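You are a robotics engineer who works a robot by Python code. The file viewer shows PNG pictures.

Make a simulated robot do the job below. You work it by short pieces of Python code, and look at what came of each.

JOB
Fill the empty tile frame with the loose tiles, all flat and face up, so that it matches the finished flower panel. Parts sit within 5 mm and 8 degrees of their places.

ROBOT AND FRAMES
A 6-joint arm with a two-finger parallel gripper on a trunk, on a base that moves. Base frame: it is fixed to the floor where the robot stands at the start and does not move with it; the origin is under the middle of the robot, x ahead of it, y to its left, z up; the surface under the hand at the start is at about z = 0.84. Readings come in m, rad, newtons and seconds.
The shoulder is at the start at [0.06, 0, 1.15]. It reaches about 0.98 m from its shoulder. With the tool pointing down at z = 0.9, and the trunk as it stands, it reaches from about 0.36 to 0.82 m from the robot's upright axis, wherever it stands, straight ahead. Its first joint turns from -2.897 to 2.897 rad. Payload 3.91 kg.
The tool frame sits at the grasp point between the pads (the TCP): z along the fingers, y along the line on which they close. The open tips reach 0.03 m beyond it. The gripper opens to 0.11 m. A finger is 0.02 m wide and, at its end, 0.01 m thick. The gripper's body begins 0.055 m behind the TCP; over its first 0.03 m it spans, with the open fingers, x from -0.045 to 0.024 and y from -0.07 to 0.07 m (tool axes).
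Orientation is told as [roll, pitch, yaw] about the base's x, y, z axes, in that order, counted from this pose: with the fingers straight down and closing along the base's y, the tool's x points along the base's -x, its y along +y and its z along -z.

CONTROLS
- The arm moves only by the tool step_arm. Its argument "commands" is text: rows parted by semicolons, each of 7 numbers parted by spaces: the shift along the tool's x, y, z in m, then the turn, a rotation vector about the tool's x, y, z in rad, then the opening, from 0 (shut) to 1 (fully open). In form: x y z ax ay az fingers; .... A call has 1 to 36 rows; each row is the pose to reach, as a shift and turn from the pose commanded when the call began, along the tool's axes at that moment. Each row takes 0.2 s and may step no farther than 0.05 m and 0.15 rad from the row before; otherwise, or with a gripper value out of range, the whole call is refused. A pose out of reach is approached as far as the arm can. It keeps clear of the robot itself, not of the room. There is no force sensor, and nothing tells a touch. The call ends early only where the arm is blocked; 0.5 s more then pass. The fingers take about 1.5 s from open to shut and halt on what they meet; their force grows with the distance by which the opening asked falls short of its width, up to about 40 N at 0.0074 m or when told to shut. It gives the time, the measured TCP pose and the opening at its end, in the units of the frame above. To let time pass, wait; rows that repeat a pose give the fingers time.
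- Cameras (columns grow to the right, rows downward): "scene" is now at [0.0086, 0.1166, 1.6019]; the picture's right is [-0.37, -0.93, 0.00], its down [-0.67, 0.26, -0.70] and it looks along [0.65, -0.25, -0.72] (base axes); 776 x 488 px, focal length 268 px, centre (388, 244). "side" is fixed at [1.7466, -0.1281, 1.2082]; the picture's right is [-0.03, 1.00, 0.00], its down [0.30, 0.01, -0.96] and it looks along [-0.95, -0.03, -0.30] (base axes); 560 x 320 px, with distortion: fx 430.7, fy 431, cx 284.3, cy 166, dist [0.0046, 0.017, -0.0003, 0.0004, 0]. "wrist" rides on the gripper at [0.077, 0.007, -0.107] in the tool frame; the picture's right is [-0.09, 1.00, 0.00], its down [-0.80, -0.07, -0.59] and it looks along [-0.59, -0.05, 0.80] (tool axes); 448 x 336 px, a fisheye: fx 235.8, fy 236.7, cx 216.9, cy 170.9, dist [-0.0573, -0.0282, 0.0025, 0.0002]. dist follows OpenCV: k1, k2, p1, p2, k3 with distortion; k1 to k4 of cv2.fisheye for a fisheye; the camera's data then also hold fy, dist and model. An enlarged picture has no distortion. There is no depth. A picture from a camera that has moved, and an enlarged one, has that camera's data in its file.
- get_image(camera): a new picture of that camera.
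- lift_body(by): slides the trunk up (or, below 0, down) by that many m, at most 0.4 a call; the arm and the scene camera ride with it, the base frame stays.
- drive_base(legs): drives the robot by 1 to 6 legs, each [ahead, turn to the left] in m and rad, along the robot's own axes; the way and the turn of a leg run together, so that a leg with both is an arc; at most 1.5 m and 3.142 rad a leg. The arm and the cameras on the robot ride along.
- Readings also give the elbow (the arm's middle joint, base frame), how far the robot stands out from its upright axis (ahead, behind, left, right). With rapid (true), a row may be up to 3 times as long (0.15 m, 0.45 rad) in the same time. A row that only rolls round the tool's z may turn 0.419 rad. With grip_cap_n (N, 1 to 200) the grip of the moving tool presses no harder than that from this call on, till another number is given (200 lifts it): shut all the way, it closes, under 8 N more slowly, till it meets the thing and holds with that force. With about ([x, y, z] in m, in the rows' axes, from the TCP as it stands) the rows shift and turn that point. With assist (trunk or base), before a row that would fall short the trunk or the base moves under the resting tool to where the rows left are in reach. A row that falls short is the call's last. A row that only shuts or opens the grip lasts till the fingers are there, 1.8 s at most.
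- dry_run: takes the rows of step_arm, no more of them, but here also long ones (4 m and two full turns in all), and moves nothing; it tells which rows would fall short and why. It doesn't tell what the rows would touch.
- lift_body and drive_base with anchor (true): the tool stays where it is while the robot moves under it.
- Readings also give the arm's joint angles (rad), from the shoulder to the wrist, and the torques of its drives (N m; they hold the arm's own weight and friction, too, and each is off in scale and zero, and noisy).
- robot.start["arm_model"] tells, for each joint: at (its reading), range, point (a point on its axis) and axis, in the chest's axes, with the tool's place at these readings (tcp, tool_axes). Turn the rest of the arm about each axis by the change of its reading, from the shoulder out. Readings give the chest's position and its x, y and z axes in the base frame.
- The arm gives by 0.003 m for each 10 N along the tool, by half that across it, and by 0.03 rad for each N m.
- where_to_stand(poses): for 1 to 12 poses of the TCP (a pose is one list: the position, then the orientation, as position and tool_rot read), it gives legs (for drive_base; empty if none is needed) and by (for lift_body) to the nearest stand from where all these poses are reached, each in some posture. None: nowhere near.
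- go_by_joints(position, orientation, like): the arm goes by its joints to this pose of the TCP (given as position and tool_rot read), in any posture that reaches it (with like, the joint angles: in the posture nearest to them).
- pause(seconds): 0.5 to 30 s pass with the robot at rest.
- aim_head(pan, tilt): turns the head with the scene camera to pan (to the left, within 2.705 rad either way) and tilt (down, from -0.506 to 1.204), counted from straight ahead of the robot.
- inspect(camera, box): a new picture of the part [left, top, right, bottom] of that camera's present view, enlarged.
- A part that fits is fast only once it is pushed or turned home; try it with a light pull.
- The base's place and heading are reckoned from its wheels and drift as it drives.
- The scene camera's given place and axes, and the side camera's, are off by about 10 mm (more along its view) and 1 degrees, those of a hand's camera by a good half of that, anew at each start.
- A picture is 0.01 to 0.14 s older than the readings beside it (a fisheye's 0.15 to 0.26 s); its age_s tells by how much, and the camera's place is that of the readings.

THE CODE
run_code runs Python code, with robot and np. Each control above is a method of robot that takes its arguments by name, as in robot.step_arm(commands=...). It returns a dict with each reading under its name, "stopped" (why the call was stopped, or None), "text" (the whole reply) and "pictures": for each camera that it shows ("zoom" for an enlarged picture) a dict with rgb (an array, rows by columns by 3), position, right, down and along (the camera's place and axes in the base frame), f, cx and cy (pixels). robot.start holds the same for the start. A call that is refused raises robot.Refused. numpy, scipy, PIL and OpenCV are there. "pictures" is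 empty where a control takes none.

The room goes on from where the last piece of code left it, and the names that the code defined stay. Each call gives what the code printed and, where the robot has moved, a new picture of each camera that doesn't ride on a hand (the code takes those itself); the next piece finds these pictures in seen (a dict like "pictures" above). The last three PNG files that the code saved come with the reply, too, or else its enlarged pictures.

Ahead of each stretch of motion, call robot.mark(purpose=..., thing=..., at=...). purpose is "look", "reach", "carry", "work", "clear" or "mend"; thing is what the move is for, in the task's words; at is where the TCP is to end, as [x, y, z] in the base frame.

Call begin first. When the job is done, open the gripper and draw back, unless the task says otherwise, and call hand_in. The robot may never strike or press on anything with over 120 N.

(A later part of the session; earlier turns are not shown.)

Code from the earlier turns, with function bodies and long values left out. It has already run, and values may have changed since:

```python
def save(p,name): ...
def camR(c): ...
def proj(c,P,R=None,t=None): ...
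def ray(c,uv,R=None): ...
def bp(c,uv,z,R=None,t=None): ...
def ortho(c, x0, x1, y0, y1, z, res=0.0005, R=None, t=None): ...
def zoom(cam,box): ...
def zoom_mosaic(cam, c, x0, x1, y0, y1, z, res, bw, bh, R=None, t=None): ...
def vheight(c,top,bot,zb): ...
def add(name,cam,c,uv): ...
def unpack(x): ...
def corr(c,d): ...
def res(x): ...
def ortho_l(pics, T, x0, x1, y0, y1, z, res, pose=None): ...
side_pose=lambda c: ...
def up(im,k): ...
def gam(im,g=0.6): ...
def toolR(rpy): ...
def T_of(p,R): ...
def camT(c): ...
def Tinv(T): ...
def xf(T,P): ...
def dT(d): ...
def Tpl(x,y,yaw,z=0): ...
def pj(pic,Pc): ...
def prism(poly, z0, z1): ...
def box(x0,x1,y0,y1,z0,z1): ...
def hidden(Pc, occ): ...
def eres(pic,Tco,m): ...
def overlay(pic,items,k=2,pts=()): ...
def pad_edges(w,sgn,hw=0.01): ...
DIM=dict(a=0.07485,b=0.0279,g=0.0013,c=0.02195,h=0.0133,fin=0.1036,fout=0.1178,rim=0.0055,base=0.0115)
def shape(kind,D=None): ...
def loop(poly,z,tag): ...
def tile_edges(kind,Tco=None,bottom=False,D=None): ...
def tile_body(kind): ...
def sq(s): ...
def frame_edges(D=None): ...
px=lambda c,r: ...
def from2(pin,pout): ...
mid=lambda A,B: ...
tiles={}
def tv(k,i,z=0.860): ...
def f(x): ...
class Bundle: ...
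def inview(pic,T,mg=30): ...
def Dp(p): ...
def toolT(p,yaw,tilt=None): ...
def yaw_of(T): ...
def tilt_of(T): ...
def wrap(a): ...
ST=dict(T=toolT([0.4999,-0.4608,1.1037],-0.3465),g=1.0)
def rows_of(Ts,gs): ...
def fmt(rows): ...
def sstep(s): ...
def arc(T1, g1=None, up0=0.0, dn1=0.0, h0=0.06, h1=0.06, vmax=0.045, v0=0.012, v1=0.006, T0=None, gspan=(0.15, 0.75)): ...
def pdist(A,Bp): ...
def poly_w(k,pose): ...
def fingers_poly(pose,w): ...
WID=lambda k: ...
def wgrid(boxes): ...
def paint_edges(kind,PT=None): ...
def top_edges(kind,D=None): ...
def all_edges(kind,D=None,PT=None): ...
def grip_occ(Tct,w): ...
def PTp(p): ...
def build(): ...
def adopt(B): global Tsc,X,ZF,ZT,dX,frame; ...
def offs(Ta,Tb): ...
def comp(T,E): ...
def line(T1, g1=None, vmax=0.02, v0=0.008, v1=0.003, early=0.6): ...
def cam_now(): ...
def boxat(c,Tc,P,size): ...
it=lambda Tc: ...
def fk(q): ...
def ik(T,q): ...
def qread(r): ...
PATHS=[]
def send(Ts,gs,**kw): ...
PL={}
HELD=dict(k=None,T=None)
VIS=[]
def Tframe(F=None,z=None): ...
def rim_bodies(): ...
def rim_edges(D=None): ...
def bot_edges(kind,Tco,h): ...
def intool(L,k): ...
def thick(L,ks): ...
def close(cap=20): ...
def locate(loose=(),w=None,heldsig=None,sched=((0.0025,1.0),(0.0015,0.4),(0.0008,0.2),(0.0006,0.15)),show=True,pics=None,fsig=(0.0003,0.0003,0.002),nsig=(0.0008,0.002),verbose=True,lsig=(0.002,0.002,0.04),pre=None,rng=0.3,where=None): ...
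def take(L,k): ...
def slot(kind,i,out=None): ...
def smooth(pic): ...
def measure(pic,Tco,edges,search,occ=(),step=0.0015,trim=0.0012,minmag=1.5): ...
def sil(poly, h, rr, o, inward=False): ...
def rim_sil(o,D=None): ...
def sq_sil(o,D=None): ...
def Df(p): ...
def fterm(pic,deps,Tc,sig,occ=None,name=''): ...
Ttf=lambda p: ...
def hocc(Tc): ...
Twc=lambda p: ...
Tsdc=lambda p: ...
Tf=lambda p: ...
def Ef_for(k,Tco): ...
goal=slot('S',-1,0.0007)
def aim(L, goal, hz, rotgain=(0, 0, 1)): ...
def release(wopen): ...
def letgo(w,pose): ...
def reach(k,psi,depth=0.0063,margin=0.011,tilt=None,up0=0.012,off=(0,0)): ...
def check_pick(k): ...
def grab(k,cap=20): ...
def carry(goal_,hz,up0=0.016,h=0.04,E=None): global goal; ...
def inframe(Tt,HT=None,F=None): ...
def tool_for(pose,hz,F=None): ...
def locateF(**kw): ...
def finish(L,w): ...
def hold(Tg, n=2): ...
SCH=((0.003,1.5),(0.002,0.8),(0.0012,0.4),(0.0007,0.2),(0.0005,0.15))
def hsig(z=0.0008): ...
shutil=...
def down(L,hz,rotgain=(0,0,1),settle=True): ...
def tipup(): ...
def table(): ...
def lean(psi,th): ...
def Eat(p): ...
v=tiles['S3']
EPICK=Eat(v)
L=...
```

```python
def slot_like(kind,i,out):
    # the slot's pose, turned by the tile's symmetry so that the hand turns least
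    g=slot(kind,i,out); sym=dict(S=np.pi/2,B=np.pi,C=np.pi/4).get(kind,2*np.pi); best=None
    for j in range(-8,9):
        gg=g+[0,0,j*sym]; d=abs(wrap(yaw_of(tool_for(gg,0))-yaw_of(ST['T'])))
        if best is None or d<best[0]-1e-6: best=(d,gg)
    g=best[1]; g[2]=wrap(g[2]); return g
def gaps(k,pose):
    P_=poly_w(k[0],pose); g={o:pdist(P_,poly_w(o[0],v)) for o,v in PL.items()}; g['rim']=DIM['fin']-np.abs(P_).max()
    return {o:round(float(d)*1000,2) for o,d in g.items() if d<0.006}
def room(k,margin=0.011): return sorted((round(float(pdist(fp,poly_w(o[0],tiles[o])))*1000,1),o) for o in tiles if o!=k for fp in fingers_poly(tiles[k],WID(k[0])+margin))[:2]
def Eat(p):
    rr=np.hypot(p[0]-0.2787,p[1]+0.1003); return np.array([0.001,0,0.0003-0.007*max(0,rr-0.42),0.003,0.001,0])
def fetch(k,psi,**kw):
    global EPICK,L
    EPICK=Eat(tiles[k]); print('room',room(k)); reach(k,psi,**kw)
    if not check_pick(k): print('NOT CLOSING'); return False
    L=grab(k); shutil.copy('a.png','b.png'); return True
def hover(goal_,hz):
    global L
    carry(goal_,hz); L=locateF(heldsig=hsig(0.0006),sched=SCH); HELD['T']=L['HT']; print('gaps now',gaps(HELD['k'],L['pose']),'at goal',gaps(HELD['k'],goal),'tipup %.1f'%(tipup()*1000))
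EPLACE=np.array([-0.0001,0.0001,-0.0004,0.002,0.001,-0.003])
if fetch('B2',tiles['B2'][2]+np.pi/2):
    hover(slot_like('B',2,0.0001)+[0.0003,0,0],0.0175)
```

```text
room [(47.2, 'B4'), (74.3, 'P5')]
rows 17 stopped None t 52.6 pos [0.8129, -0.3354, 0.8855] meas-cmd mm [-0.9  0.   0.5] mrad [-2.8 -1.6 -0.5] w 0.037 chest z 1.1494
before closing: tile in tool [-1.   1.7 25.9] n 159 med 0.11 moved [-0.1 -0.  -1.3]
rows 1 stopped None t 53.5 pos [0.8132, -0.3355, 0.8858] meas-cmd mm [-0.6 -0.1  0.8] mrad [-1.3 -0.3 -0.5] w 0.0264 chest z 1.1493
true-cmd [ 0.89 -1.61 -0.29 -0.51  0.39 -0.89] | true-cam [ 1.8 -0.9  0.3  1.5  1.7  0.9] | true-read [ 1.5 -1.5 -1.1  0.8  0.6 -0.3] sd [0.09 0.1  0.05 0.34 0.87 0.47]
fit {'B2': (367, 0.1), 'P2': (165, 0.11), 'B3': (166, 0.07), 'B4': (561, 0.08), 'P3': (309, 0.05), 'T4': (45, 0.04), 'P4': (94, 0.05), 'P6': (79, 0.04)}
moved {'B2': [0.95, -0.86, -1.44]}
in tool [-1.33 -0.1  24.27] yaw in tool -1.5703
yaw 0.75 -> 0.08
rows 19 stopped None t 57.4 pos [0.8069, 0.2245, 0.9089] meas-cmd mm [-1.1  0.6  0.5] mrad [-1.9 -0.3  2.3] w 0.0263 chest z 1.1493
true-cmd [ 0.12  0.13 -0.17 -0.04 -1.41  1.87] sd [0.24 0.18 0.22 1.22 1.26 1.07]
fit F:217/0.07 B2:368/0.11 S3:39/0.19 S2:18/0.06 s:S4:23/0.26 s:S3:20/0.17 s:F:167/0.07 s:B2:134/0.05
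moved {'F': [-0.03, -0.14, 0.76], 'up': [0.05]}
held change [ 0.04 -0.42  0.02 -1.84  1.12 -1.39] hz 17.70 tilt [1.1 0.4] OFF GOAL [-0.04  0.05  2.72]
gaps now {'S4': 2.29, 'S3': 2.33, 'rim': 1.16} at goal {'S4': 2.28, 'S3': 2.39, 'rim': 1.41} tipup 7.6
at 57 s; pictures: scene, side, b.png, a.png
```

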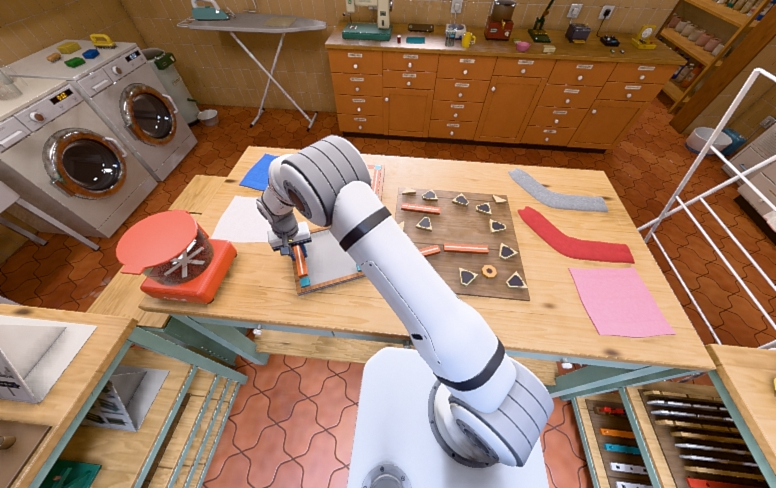

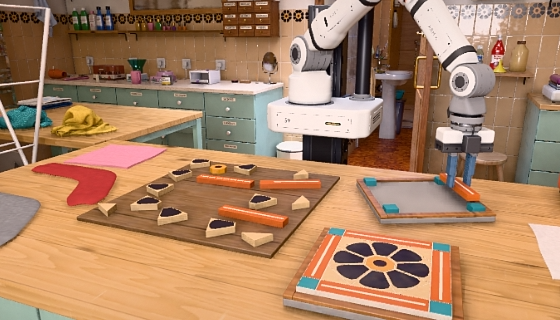

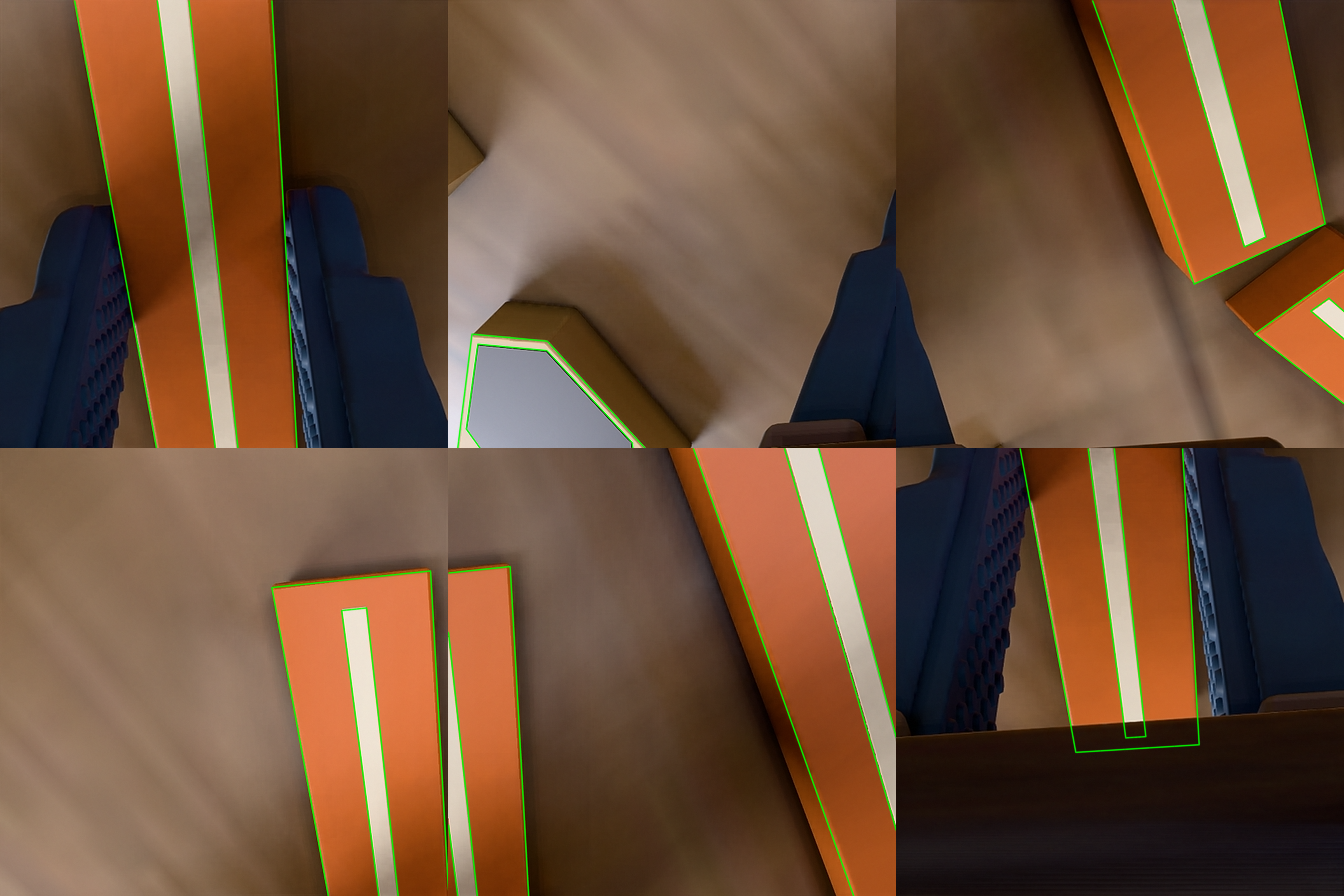

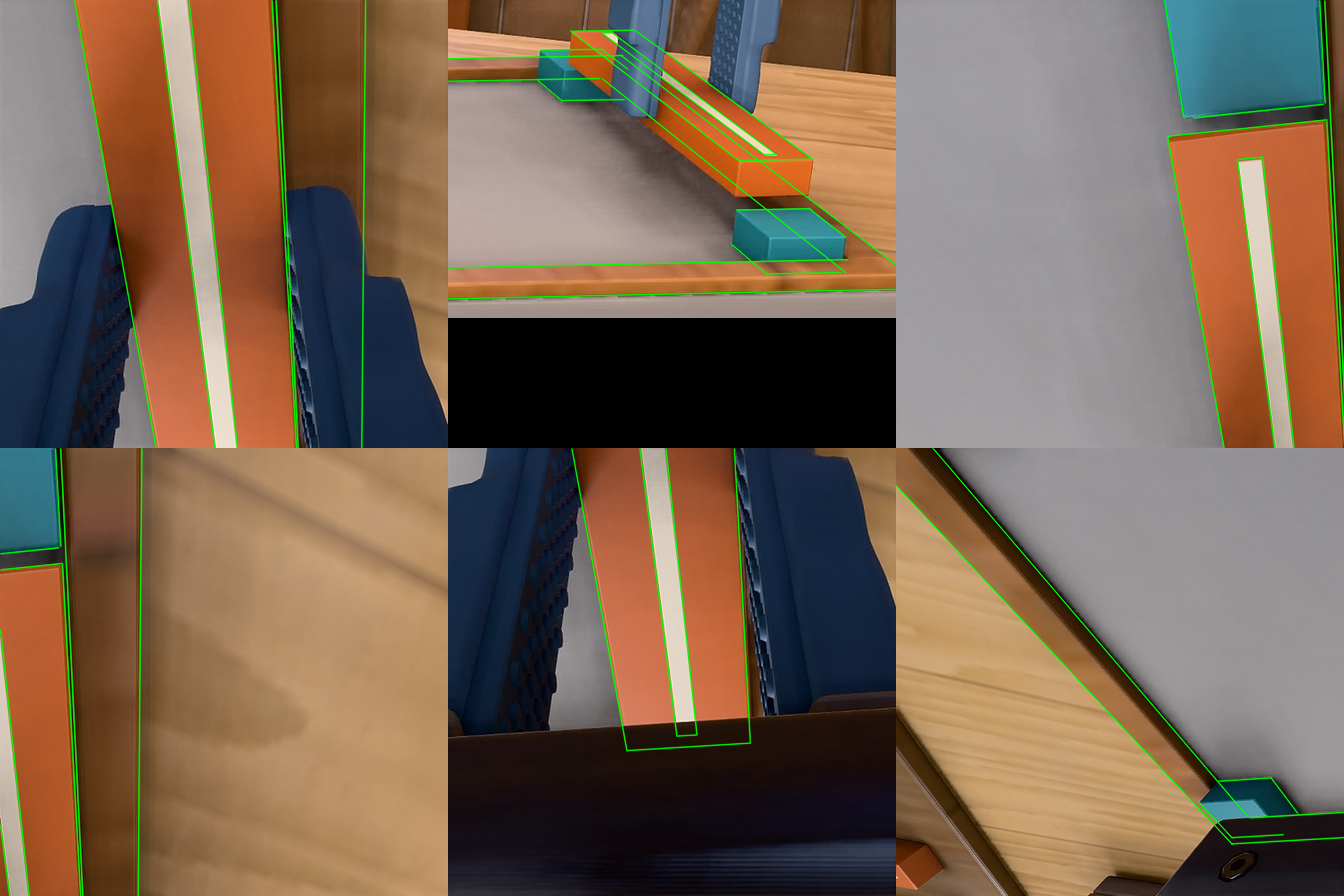

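```python
def down(L,hz,rotgain=(0,0,1),settle=True,seat=None,below=0.0035,step=0.005):
    global goal
    T=aim(L,goal,hz,rotgain); T0=ST['T']; dz=T0[2,3]-T[2,3]
    n=max(2,int(np.ceil(dz/step))+1); u=np.r_[min(0.001/dz,0.5),np.linspace(0,1,n)[1:]]; u[1:]=u[0]+(1-u[0])*np.sin(u[1:]*np.pi/2)
    sw=np.zeros(3) if seat is None else Tframe()[:3,:3]@np.r_[seat,0]; Ts=[]
    for uu in u:
        h_=L['hz']-dz*uu; f_=np.clip((below-h_)/max(below-hz,1e-6),0,1)
        Ts.append(T_of(np.r_[T[:2,3],T0[2,3]-dz*uu]+sw*f_,T[:3,:3]))
    if seat is not None: goal=goal+np.r_[seat,0]
    Tg=(Ts,[ST['g']]*len(Ts)); return send(*(hold(Tg) if settle else Tg))
def outward(i,d): return d*np.array([np.cos(i*np.pi/4),np.sin(i*np.pi/4)])
down(L,0.0,(0,0,0.7),seat=outward(2,0.001))
L=locateF(); print(gaps(HELD['k'],L['pose']))
if L['hz']<0.003: L=finish(L,0.036)
```

```text
rows 7 stopped None t 59.1 pos [0.8065, 0.2245, 0.8911] meas-cmd mm [-1.5 -0.3  0.4] mrad [-1.9 -0.3  4.2] w 0.0263 chest z 1.1494
true-cmd [ 0.26 -0.06 -0.29 -0.62 -1.06  6.65] sd [0.24 0.18 0.18 1.05 1.47 1.26]
fit F:179/0.07 B2:367/0.10 S3:35/0.14 s:S4:23/0.14 s:S3:17/0.18 s:F:187/0.07 s:B2:136/0.12
moved {'F': [0.01, -0.02, -0.12], 'up': [0.12]}
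held change [-0.05  0.02  0.08 -3.96  0.86  0.52] hz -0.11 tilt [ 0.8 -3.9] OFF GOAL [ 0.01 -0.26  6.98]
{'S4': 2.19, 'S3': 2.33, 'rim': 0.16}
rows 1 stopped None t 60.1 pos [0.8068, 0.2246, 0.891] meas-cmd mm [-1.2 -0.2  0.3] mrad [-1.9 -0.3  0.2] w 0.0365 chest z 1.1493
true-cmd [ 0.66 -0.03 -0.49 -0.07 -0.45  2.23] sd [0.24 0.17 0.24 1.26 1.54 1.2 ]
fit B2:424/0.12 F:173/0.09 S3:33/0.16 s:S4:23/0.15 s:S3:16/0.12 s:B2:148/0.08 s:F:193/0.06
moved {'B2': [0.34, 0.13, -8.0], 'F': [-0.02, -0.11, 0.32], 'up': [0.06]}
B2 lies at [    0.65    89.8  -1571.81] off goal [ 0.35 -0.14 -1.02]
at 60 s; pictures: scene, side, a.png
```

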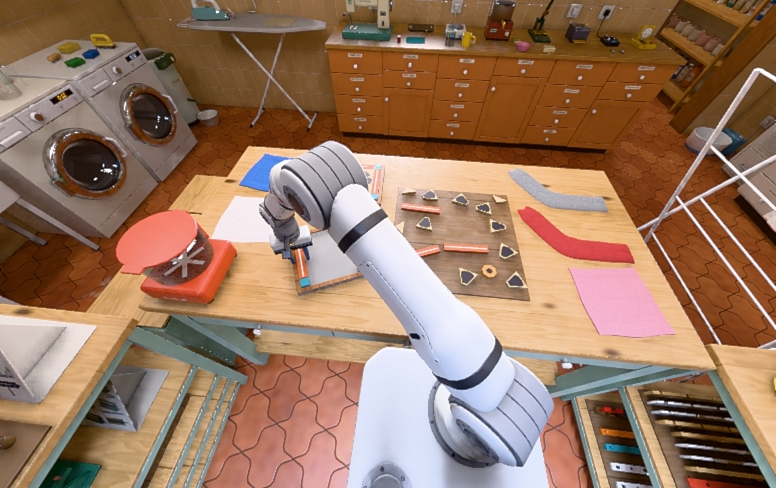

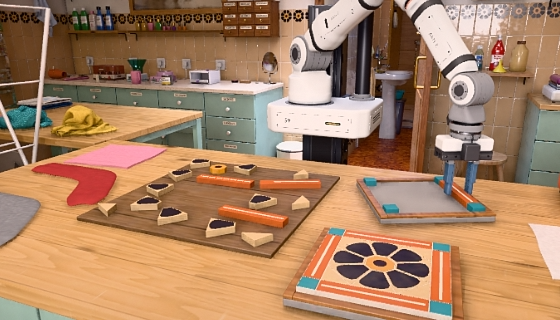

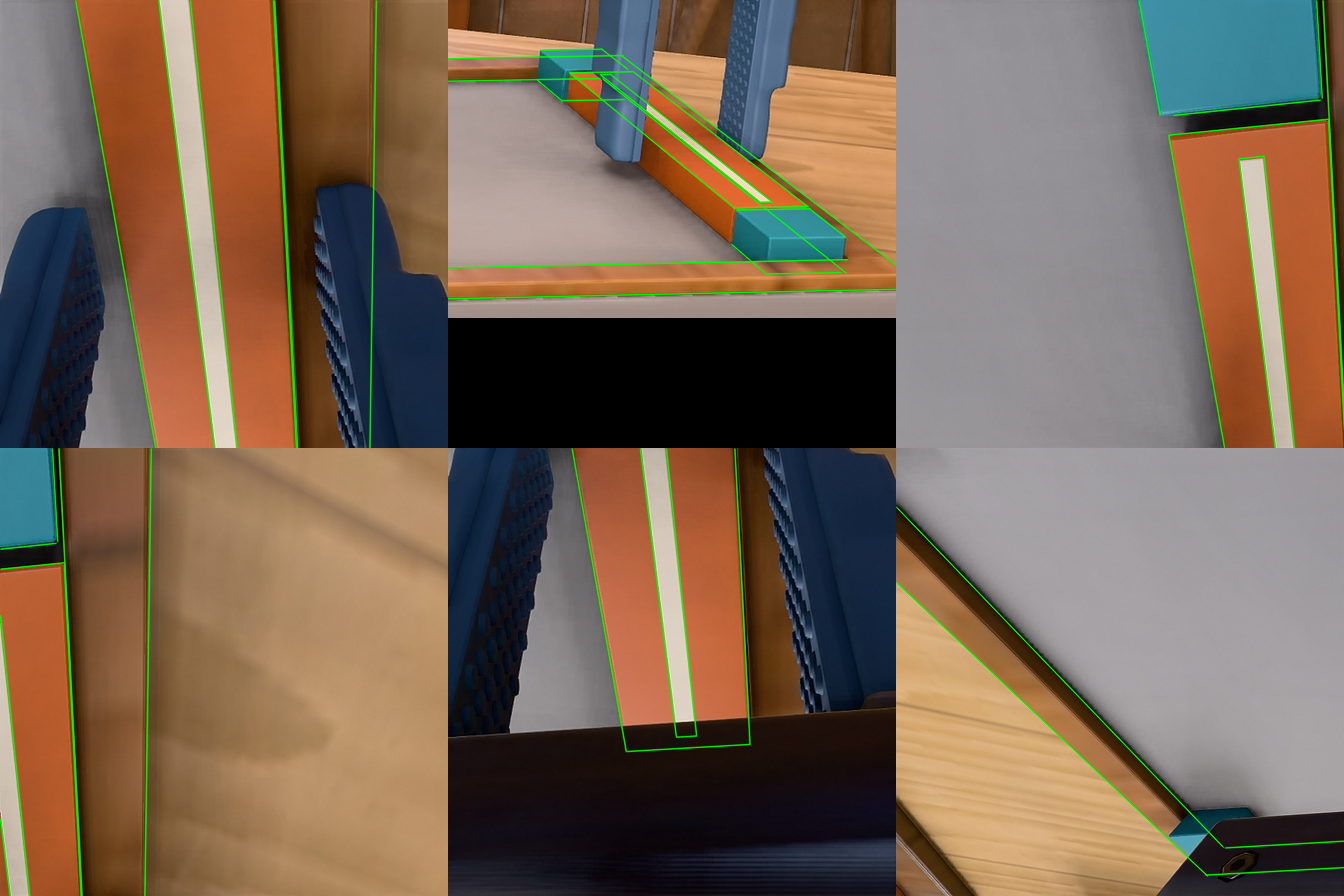

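```python
EPLACE=np.array([0,0.0002,-0.0006,0.002,0.0005,-0.001])
if fetch('B1',tiles['B1'][2]+np.pi/2):
    hover(slot_like('B',-2,0.0001)+[-0.0002,0,0],0.0175)
```

```text
room [(15.5, 'P5'), (25.2, 'P1')]
rows 16 stopped None t 63.8 pos [0.9377, -0.2308, 0.8841] meas-cmd mm [-0.3 -0.2 -1.5] mrad [-0.1  1.3 -0.3] w 0.0365 chest z 1.1494
before closing: tile in tool [-1.4  1.8 24.9] n 157 med 0.13 moved [-0.1 -0.1 -1.4]
rows 1 stopped None t 64.7 pos [0.9381, -0.2308, 0.8839] meas-cmd mm [ 0.1 -0.2 -1.7] mrad [-0.1  1.3 -0.3] w 0.0263 chest z 1.1494
true-cmd [ 2.54 -1.16 -0.7  -0.49  1.83 -0.97] | true-cam [ 2.  -1.4 -0.2  0.2 -0.3  0.1] | true-read [ 2.5 -0.9  1.  -0.3  0.5 -0.6] sd [0.11 0.11 0.06 0.4  0.87 0.67]
fit {'B1': (368, 0.11), 'T1': (29, 0.03), 'P1': (391, 0.04), 'T3': (45, 0.09), 'P5': (359, 0.05), 'B3': (396, 0.05), 'B4': (40, 0.07)}
moved {'B1': [1.68, -1.16, -1.41]}
in tool [-0.15 -0.11 24.47] yaw in tool -1.5704
yaw 1.16 -> 0.08
rows 15 stopped None t 67.8 pos [0.8217, 0.0461, 0.9092] meas-cmd mm [-0.8 -0.4  0.4] mrad [4.7 0.2 1.4] w 0.0263 chest z 1.1493
true-cmd [-0.23 -0.64  0.29  3.47 -3.31 -0.38] sd [0.25 0.16 0.19 1.08 1.16 1.03]
fit F:127/0.04 B1:375/0.11 S1:25/0.14 S4:5/0.06 B2:251/0.07 s:S2:18/0.12 s:S1:4/0.21 s:S3:10/0.12 s:F:274/0.05 s:B1:143/0.12
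moved {'F': [-0.05, -0.02, 0.1], 'up': [0.02]}
held change [ 0.09 -0.   -0.79 -0.25  1.05  3.16] hz 17.58 tilt [-2.2  3.7] OFF GOAL [-0.15 -0.87  3.68]
gaps now {'S2': 2.11, 'S1': 1.72, 'rim': 0.27} at goal {'S2': 1.97, 'S1': 1.91, 'rim': 1.41} tipup 8.6
at 68 s; pictures: scene, side, b.png, a.png
```

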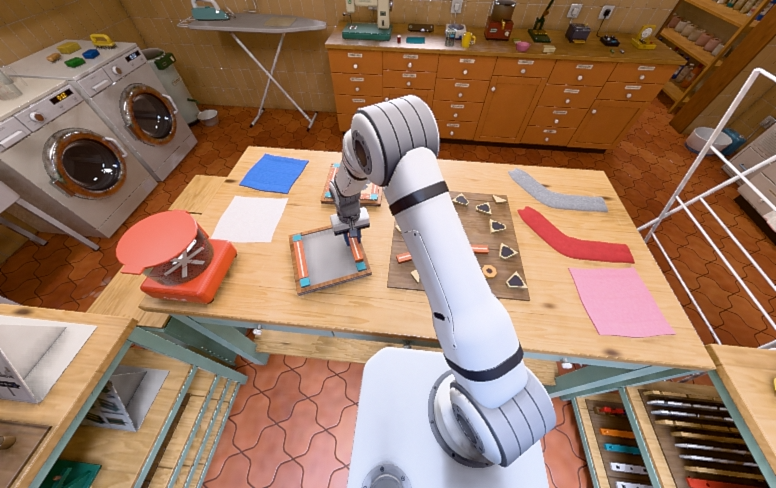

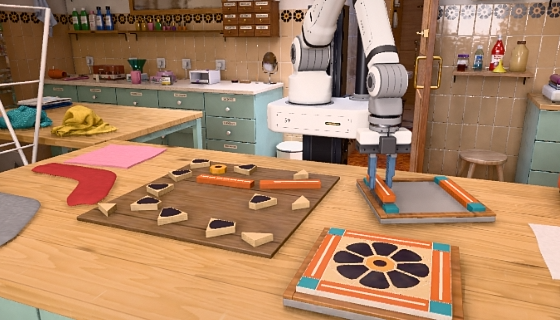

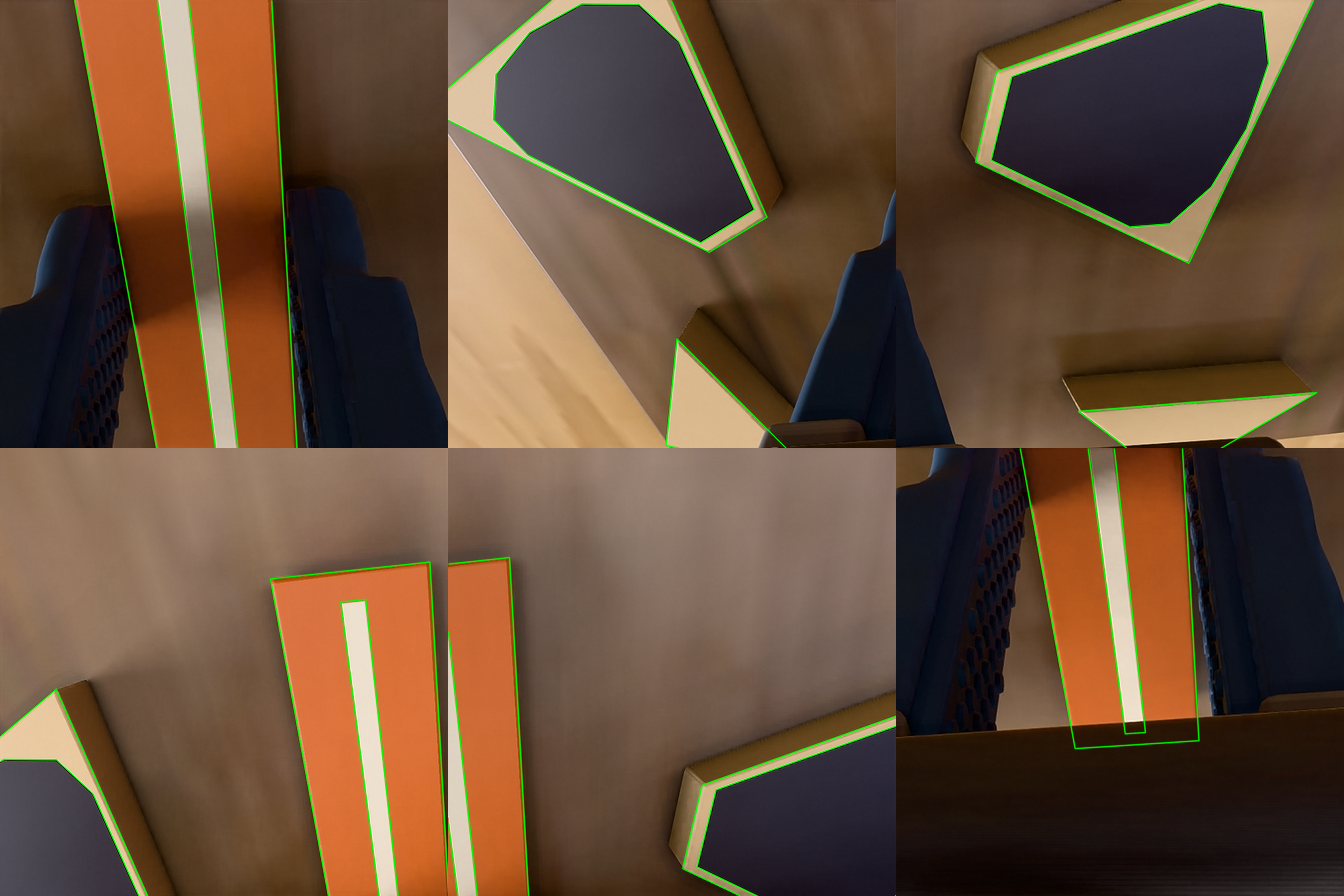

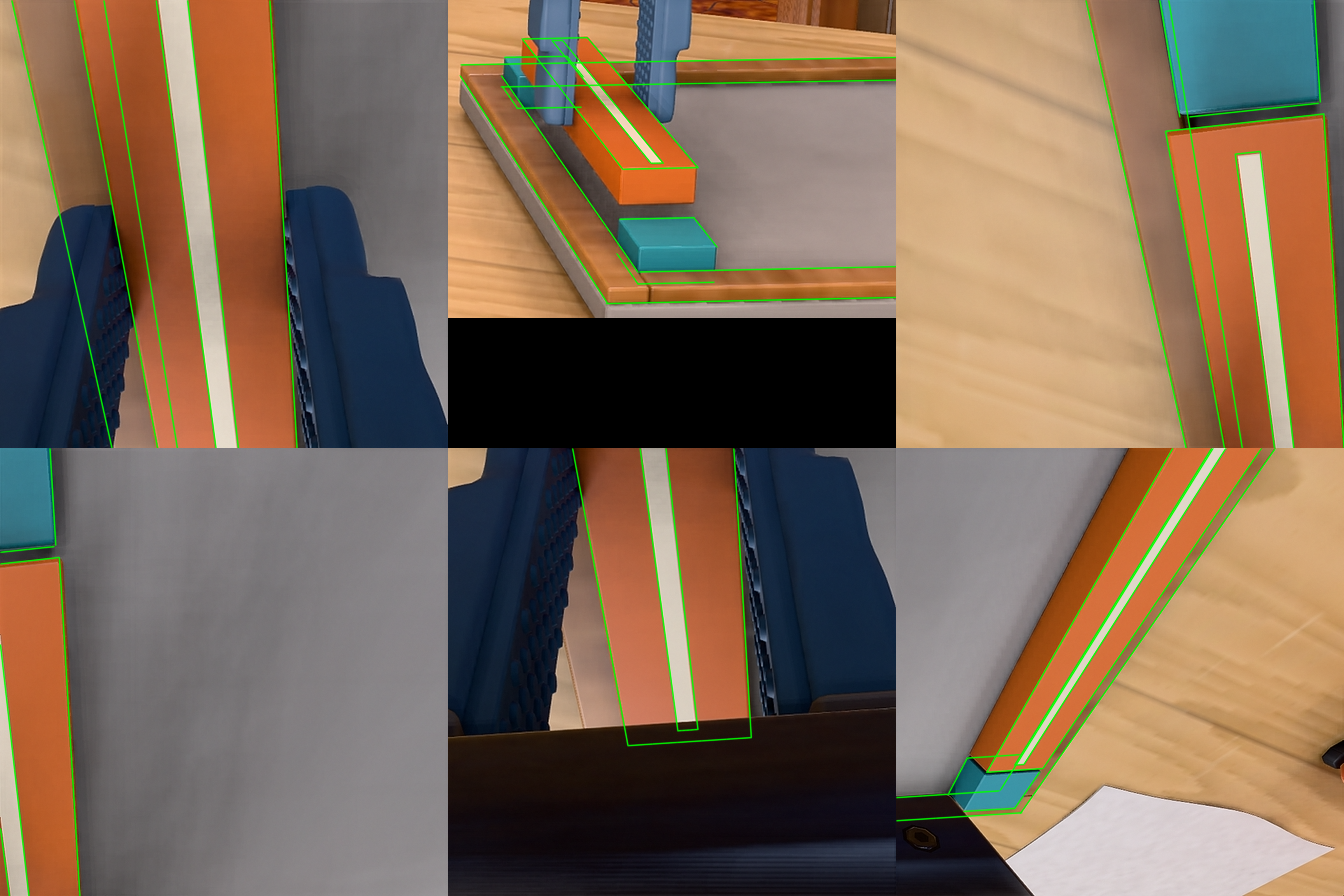

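```python
down(L,0.0002,(0,0,0.7),seat=outward(-2,0.001))
L=locateF(heldsig=hsig(0.0004)); print(gaps(HELD['k'],L['pose']))
if L['hz']<0.003: L=finish(L,0.036)
```

```text
rows 7 stopped None t 69.4 pos [0.8217, 0.0464, 0.8913] meas-cmd mm [-1.   0.1 -0.1] mrad [2.7 0.  4. ] w 0.0263 chest z 1.1494
true-cmd [-0.08 -0.3  -0.31  4.95 -2.04  3.67] sd [0.26 0.16 0.18 1.05 1.26 1.23]
fit F:110/0.03 B1:372/0.10 S1:21/0.15 B2:218/0.05 s:S2:18/0.15 s:S1:2/0.13 s:S3:10/0.16 s:F:239/0.04 s:B1:143/0.07
moved {'F': [-0.04, 0.03, 0.17], 'up': [0.05]}
held change [-0.11  0.02  0.5  -6.55 -0.07 -3.35] hz 0.06 tilt [-3.7 -4. ] OFF GOAL [0.14 0.42 1.73]
{'S2': 1.85, 'S1': 2.03, 'rim': 0.71}
rows 1 stopped None t 70.4 pos [0.8219, 0.0464, 0.891] meas-cmd mm [-0.8  0.1 -0.4] mrad [2.6 1.  4. ] w 0.0362 chest z 1.1493
true-cmd [-0.23 -0.38 -0.92  4.55 -1.55  1.55] sd [0.23 0.15 0.19 1.09 1.26 1.09]
fit B1:425/0.09 F:105/0.03 S1:35/0.10 B2:217/0.04 s:S2:18/0.16 s:S1:8/0.07 s:S3:10/0.13 s:B1:171/0.08 s:F:235/0.06
moved {'B1': [-0.19, -0.04, -2.24], 'F': [-0.01, 0.05, 0.25], 'up': [-0.01]}
B1 lies at [   -0.26   -89.55 -1571.3 ] off goal [-0.06  0.38 -0.5 ]
at 70 s; pictures: scene, side, a.png
```

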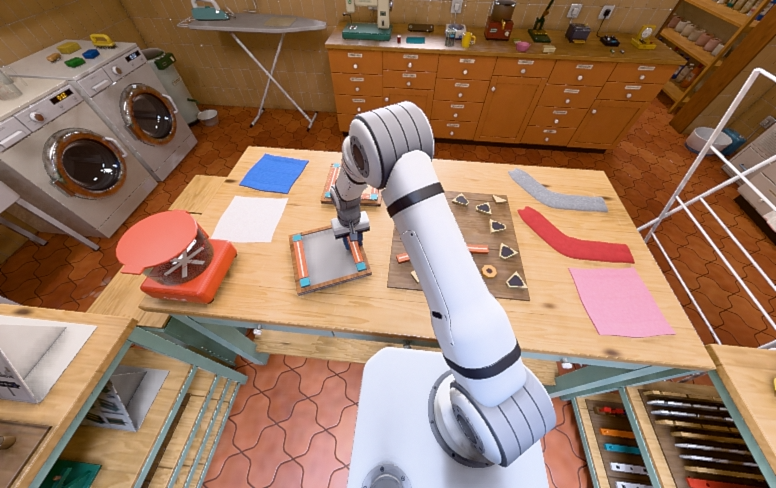

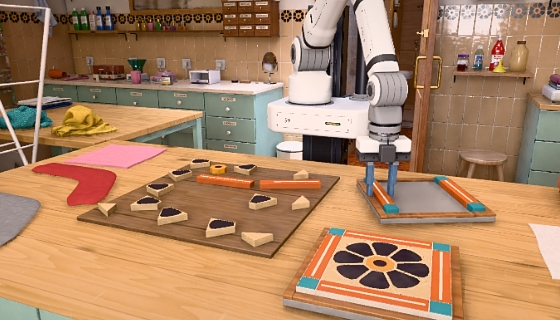

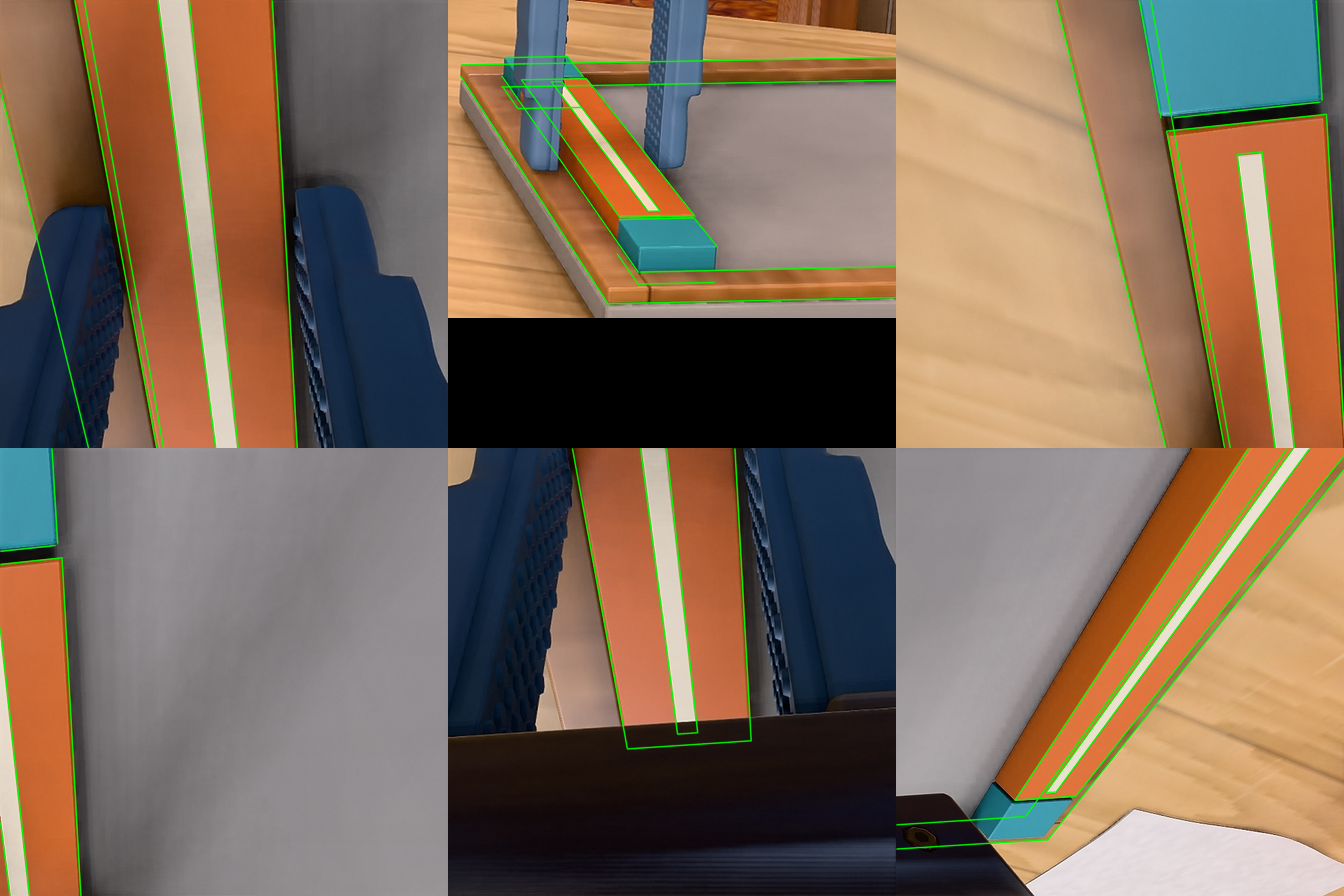

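```python
if fetch('B4',tiles['B4'][2]+np.pi/2):
    hover(slot_like('B',0,0.0001)+[0,-0.0005,0],0.0175)
```

```text
room [(56.3, 'P6'), (57.9, 'C')]
rows 14 stopped None t 73.7 pos [0.7221, -0.3239, 0.8846] meas-cmd mm [-1.1 -2.   0.3] mrad [ 4.9  0.4 -1.5] w 0.0362 chest z 1.1493
before closing: tile in tool [-2.2 -0.5 24.8] n 158 med 0.10 moved [-0.6  0.1 -5.7]
rows 1 stopped None t 74.6 pos [0.7222, -0.3239, 0.8847] meas-cmd mm [-1.  -2.   0.4] mrad [ 5.5  2.3 -1.5] w 0.0266 chest z 1.1493
true-cmd [-0.59 -1.68 -0.47  6.74  4.7  -2.73] | true-cam [ 2.  -1.5 -0.9  1.4 -0.1  1.8] | true-read [ 0.4  0.3 -0.8  1.2  2.4 -1.2] sd [0.17 0.15 0.16 1.09 0.97 1.18]
fit {'B4': (363, 0.1), 'P6': (247, 0.05), 'C': (157, 0.06), 'P7': (60, 0.05), 'P8': (3, 0.02)}
moved {'B4': [-1.05, 0.08, -2.83]}
in tool [-1.78 -0.08 23.47] yaw in tool -1.5707
yaw 1.26 -> 1.65
rows 18 stopped None t 78.3 pos [0.9032, 0.1418, 0.9078] meas-cmd mm [-1.5  2.2  0. ] mrad [ 1.  -4.3  1. ] w 0.0265 chest z 1.1493
true-cmd [ 1.11  0.24  0.29  2.07 -0.31 -0.6 ] sd [0.15 0.2  0.18 1.02 0.84 0.86]
fit F:368/0.06 B4:363/0.11 S2:40/0.15 B1:323/0.15 S3:14/0.09 S1:33/0.15 s:S2:14/0.12 s:S4:11/0.19 s:B2:128/0.05 s:B1:24/0.11 s:F:218/0.07 s:B4:172/0.14
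moved {'S2': [-0.28, 0.15, -0.17], 'B1': [0.35, 0.02, -0.09], 'F': [-0.01, 0.01, 0.11], 'up': [0.11]}
held change [-0.01 -0.21  0.18 -0.43 -1.07 -0.42] hz 18.46 tilt [ 1.9 -0.4] OFF GOAL [ 1.12 -0.28 -0.12]
gaps now {'S2': 1.83, 'S4': 2.26, 'B2': 2.91, 'B1': 2.71, 'rim': 0.28} at goal {'S2': 2.12, 'S4': 1.99, 'B2': 2.63, 'B1': 1.59, 'rim': 1.41} tipup 6.6
at 78 s; pictures: scene, side, b.png, a.png
```

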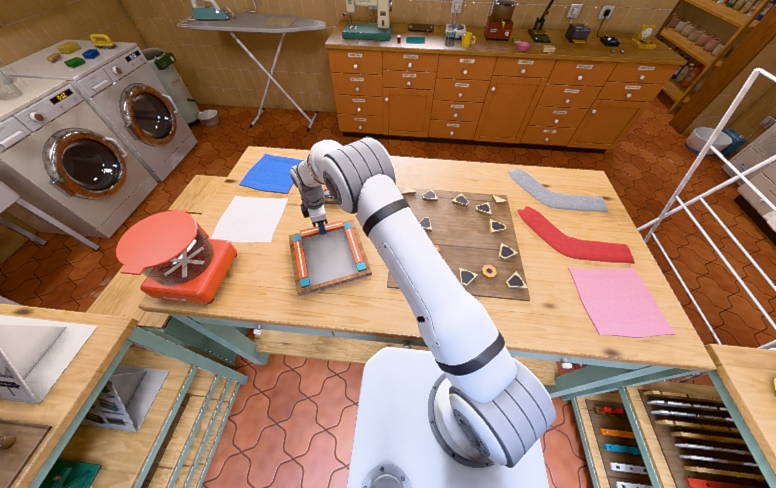

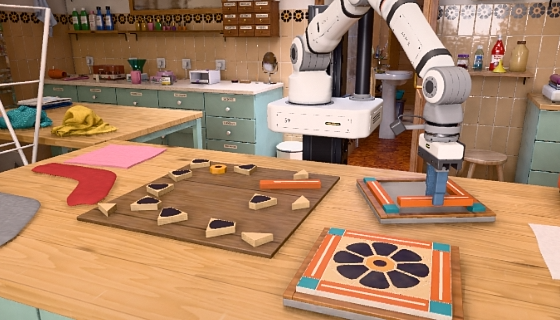

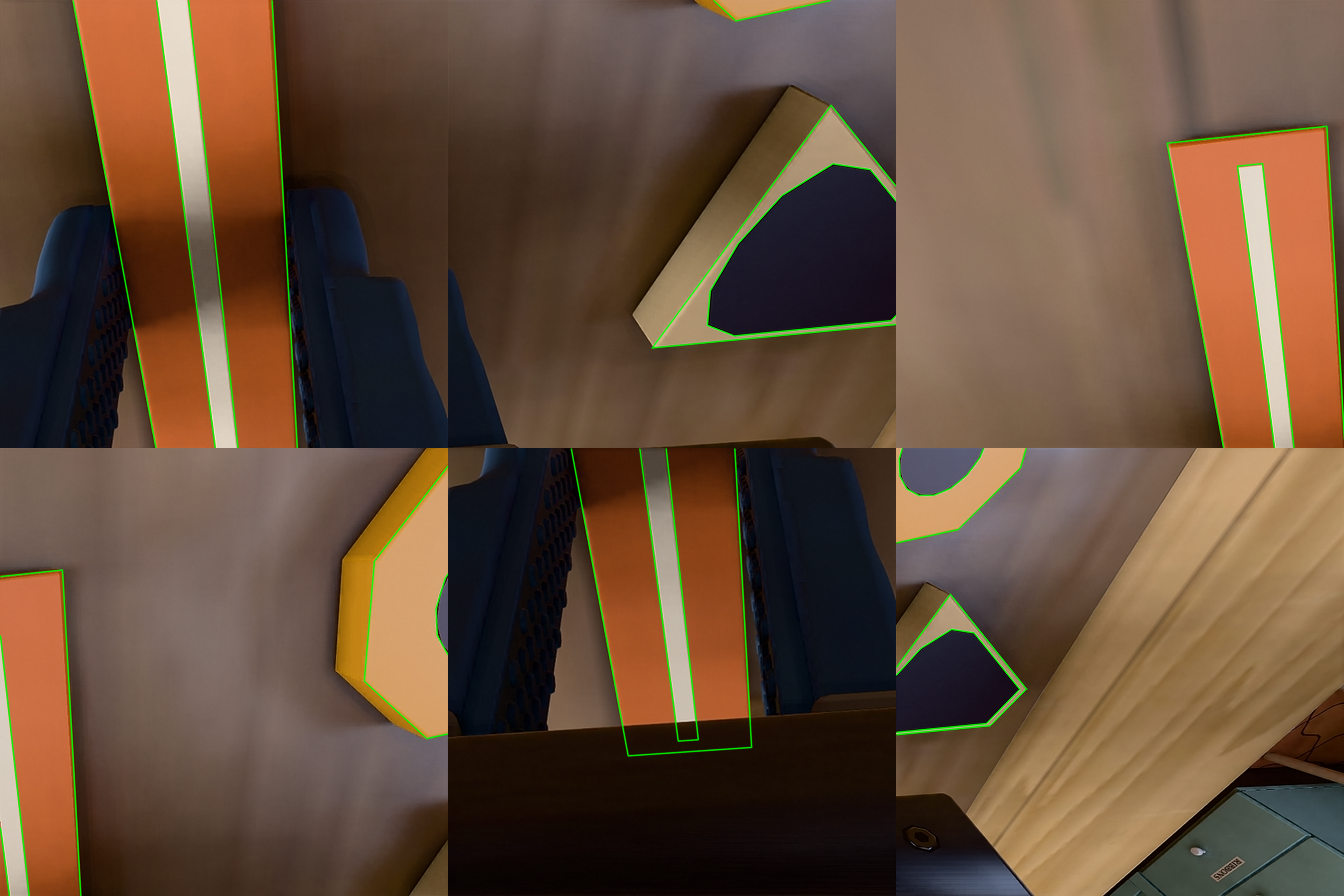

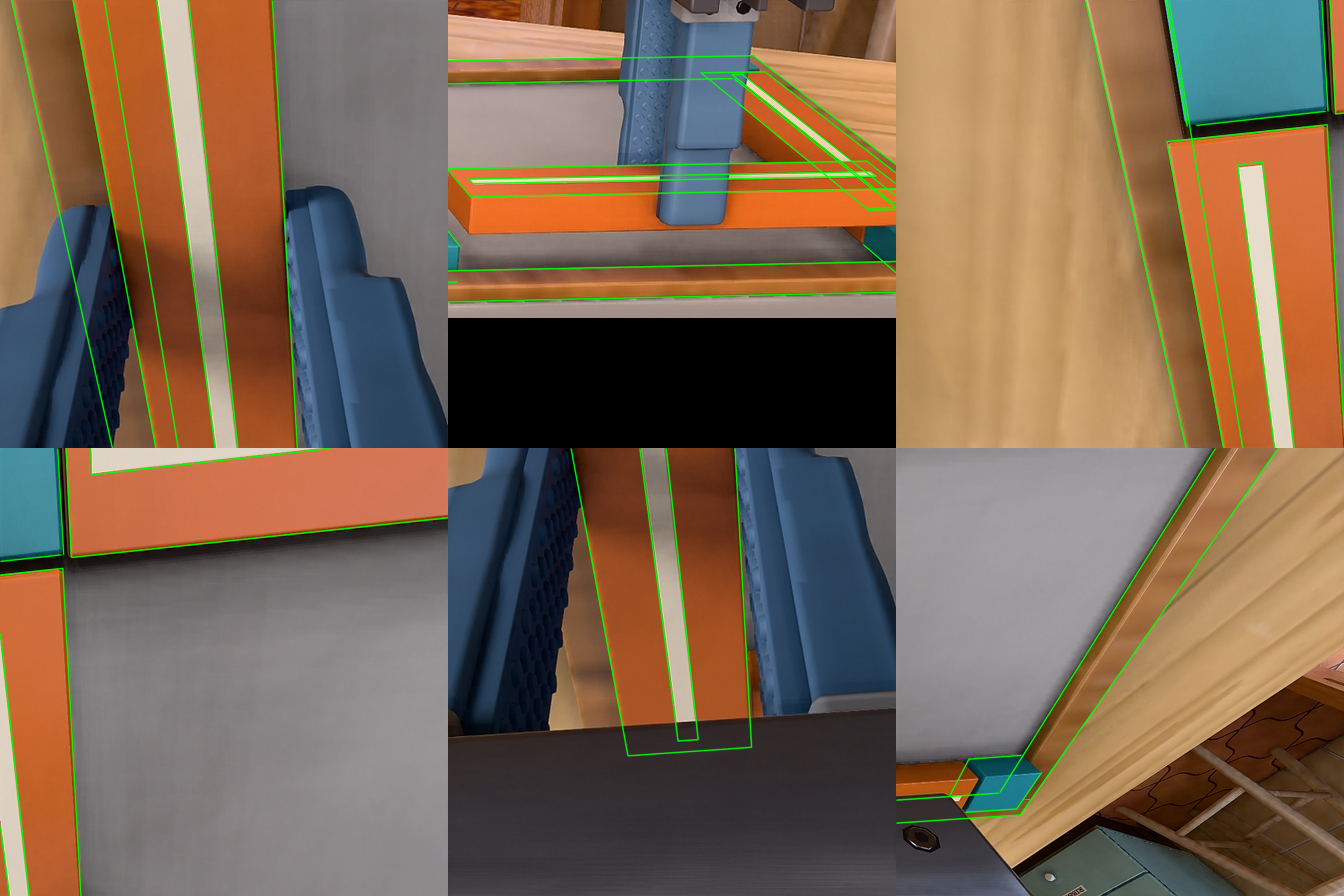

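```python
def adoptPL(L):
    for k in L['PL']:
        if k in PL: PL[k]=L['B'].p[k].copy()
adoptPL(L)
down(L,0.0003,(0,0,0.7),seat=outward(0,0.001))
L=locateF(heldsig=hsig(0.0004)); print(gaps(HELD['k'],L['pose']))
if L['hz']<0.003: L=finish(L,0.036); adoptPL(L)
```

```text
rows 7 stopped None t 80.0 pos [0.9046, 0.1396, 0.8908] meas-cmd mm [ 0.  -0.3  1.2] mrad [-1.  -4.4 -1.1] w 0.0265 chest z 1.1494
true-cmd [ 0.5   1.62  0.56  0.94 -3.12  0.11] sd [0.19 0.2  0.18 1.   1.09 1.21]
fit F:243/0.09 B4:363/0.09 S2:16/0.10 B1:86/0.08 S1:5/0.02 s:S2:15/0.10 s:S4:7/0.10 s:B2:164/0.05 s:B1:39/0.03 s:F:156/0.06 s:B4:165/0.11
moved {'F': [-0.03, -0.03, -0.01], 'up': [0.16]}
held change [-0.02  0.17  0.12  0.37  1.58  0.59] hz 0.64 tilt [ 3.  -1.4] OFF GOAL [-0.43  1.61  1.37]
{'S2': 3.6, 'S4': 0.28, 'B2': 1.13, 'B1': 3.09, 'rim': 0.75}
rows 1 stopped None t 80.6 pos [0.9031, 0.1401, 0.8919] meas-cmd mm [-1.5  0.2  2.3] mrad [ 2.5  1.9 -0.1] w 0.0361 chest z 1.1494
true-cmd [ 0.09 -1.33  0.81  1.94  5.31 -1.  ] sd [0.15 0.2  0.2  1.03 0.93 0.89]
fit B4:422/0.09 S2:39/0.09 B1:322/0.16 F:308/0.06 S1:22/0.15 s:S2:15/0.08 s:S4:8/0.04 s:B2:168/0.06 s:B1:39/0.04 s:B4:176/0.09 s:F:153/0.07
moved {'B4': [-0.36, -2.83, -1.16], 'F': [-0.01, -0.04, 0.2], 'up': [0.19]}
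B4 lies at [89.15 -1.71  0.21] off goal [-0.79 -1.21  0.21]
at 81 s; pictures: scene, side, a.png
```

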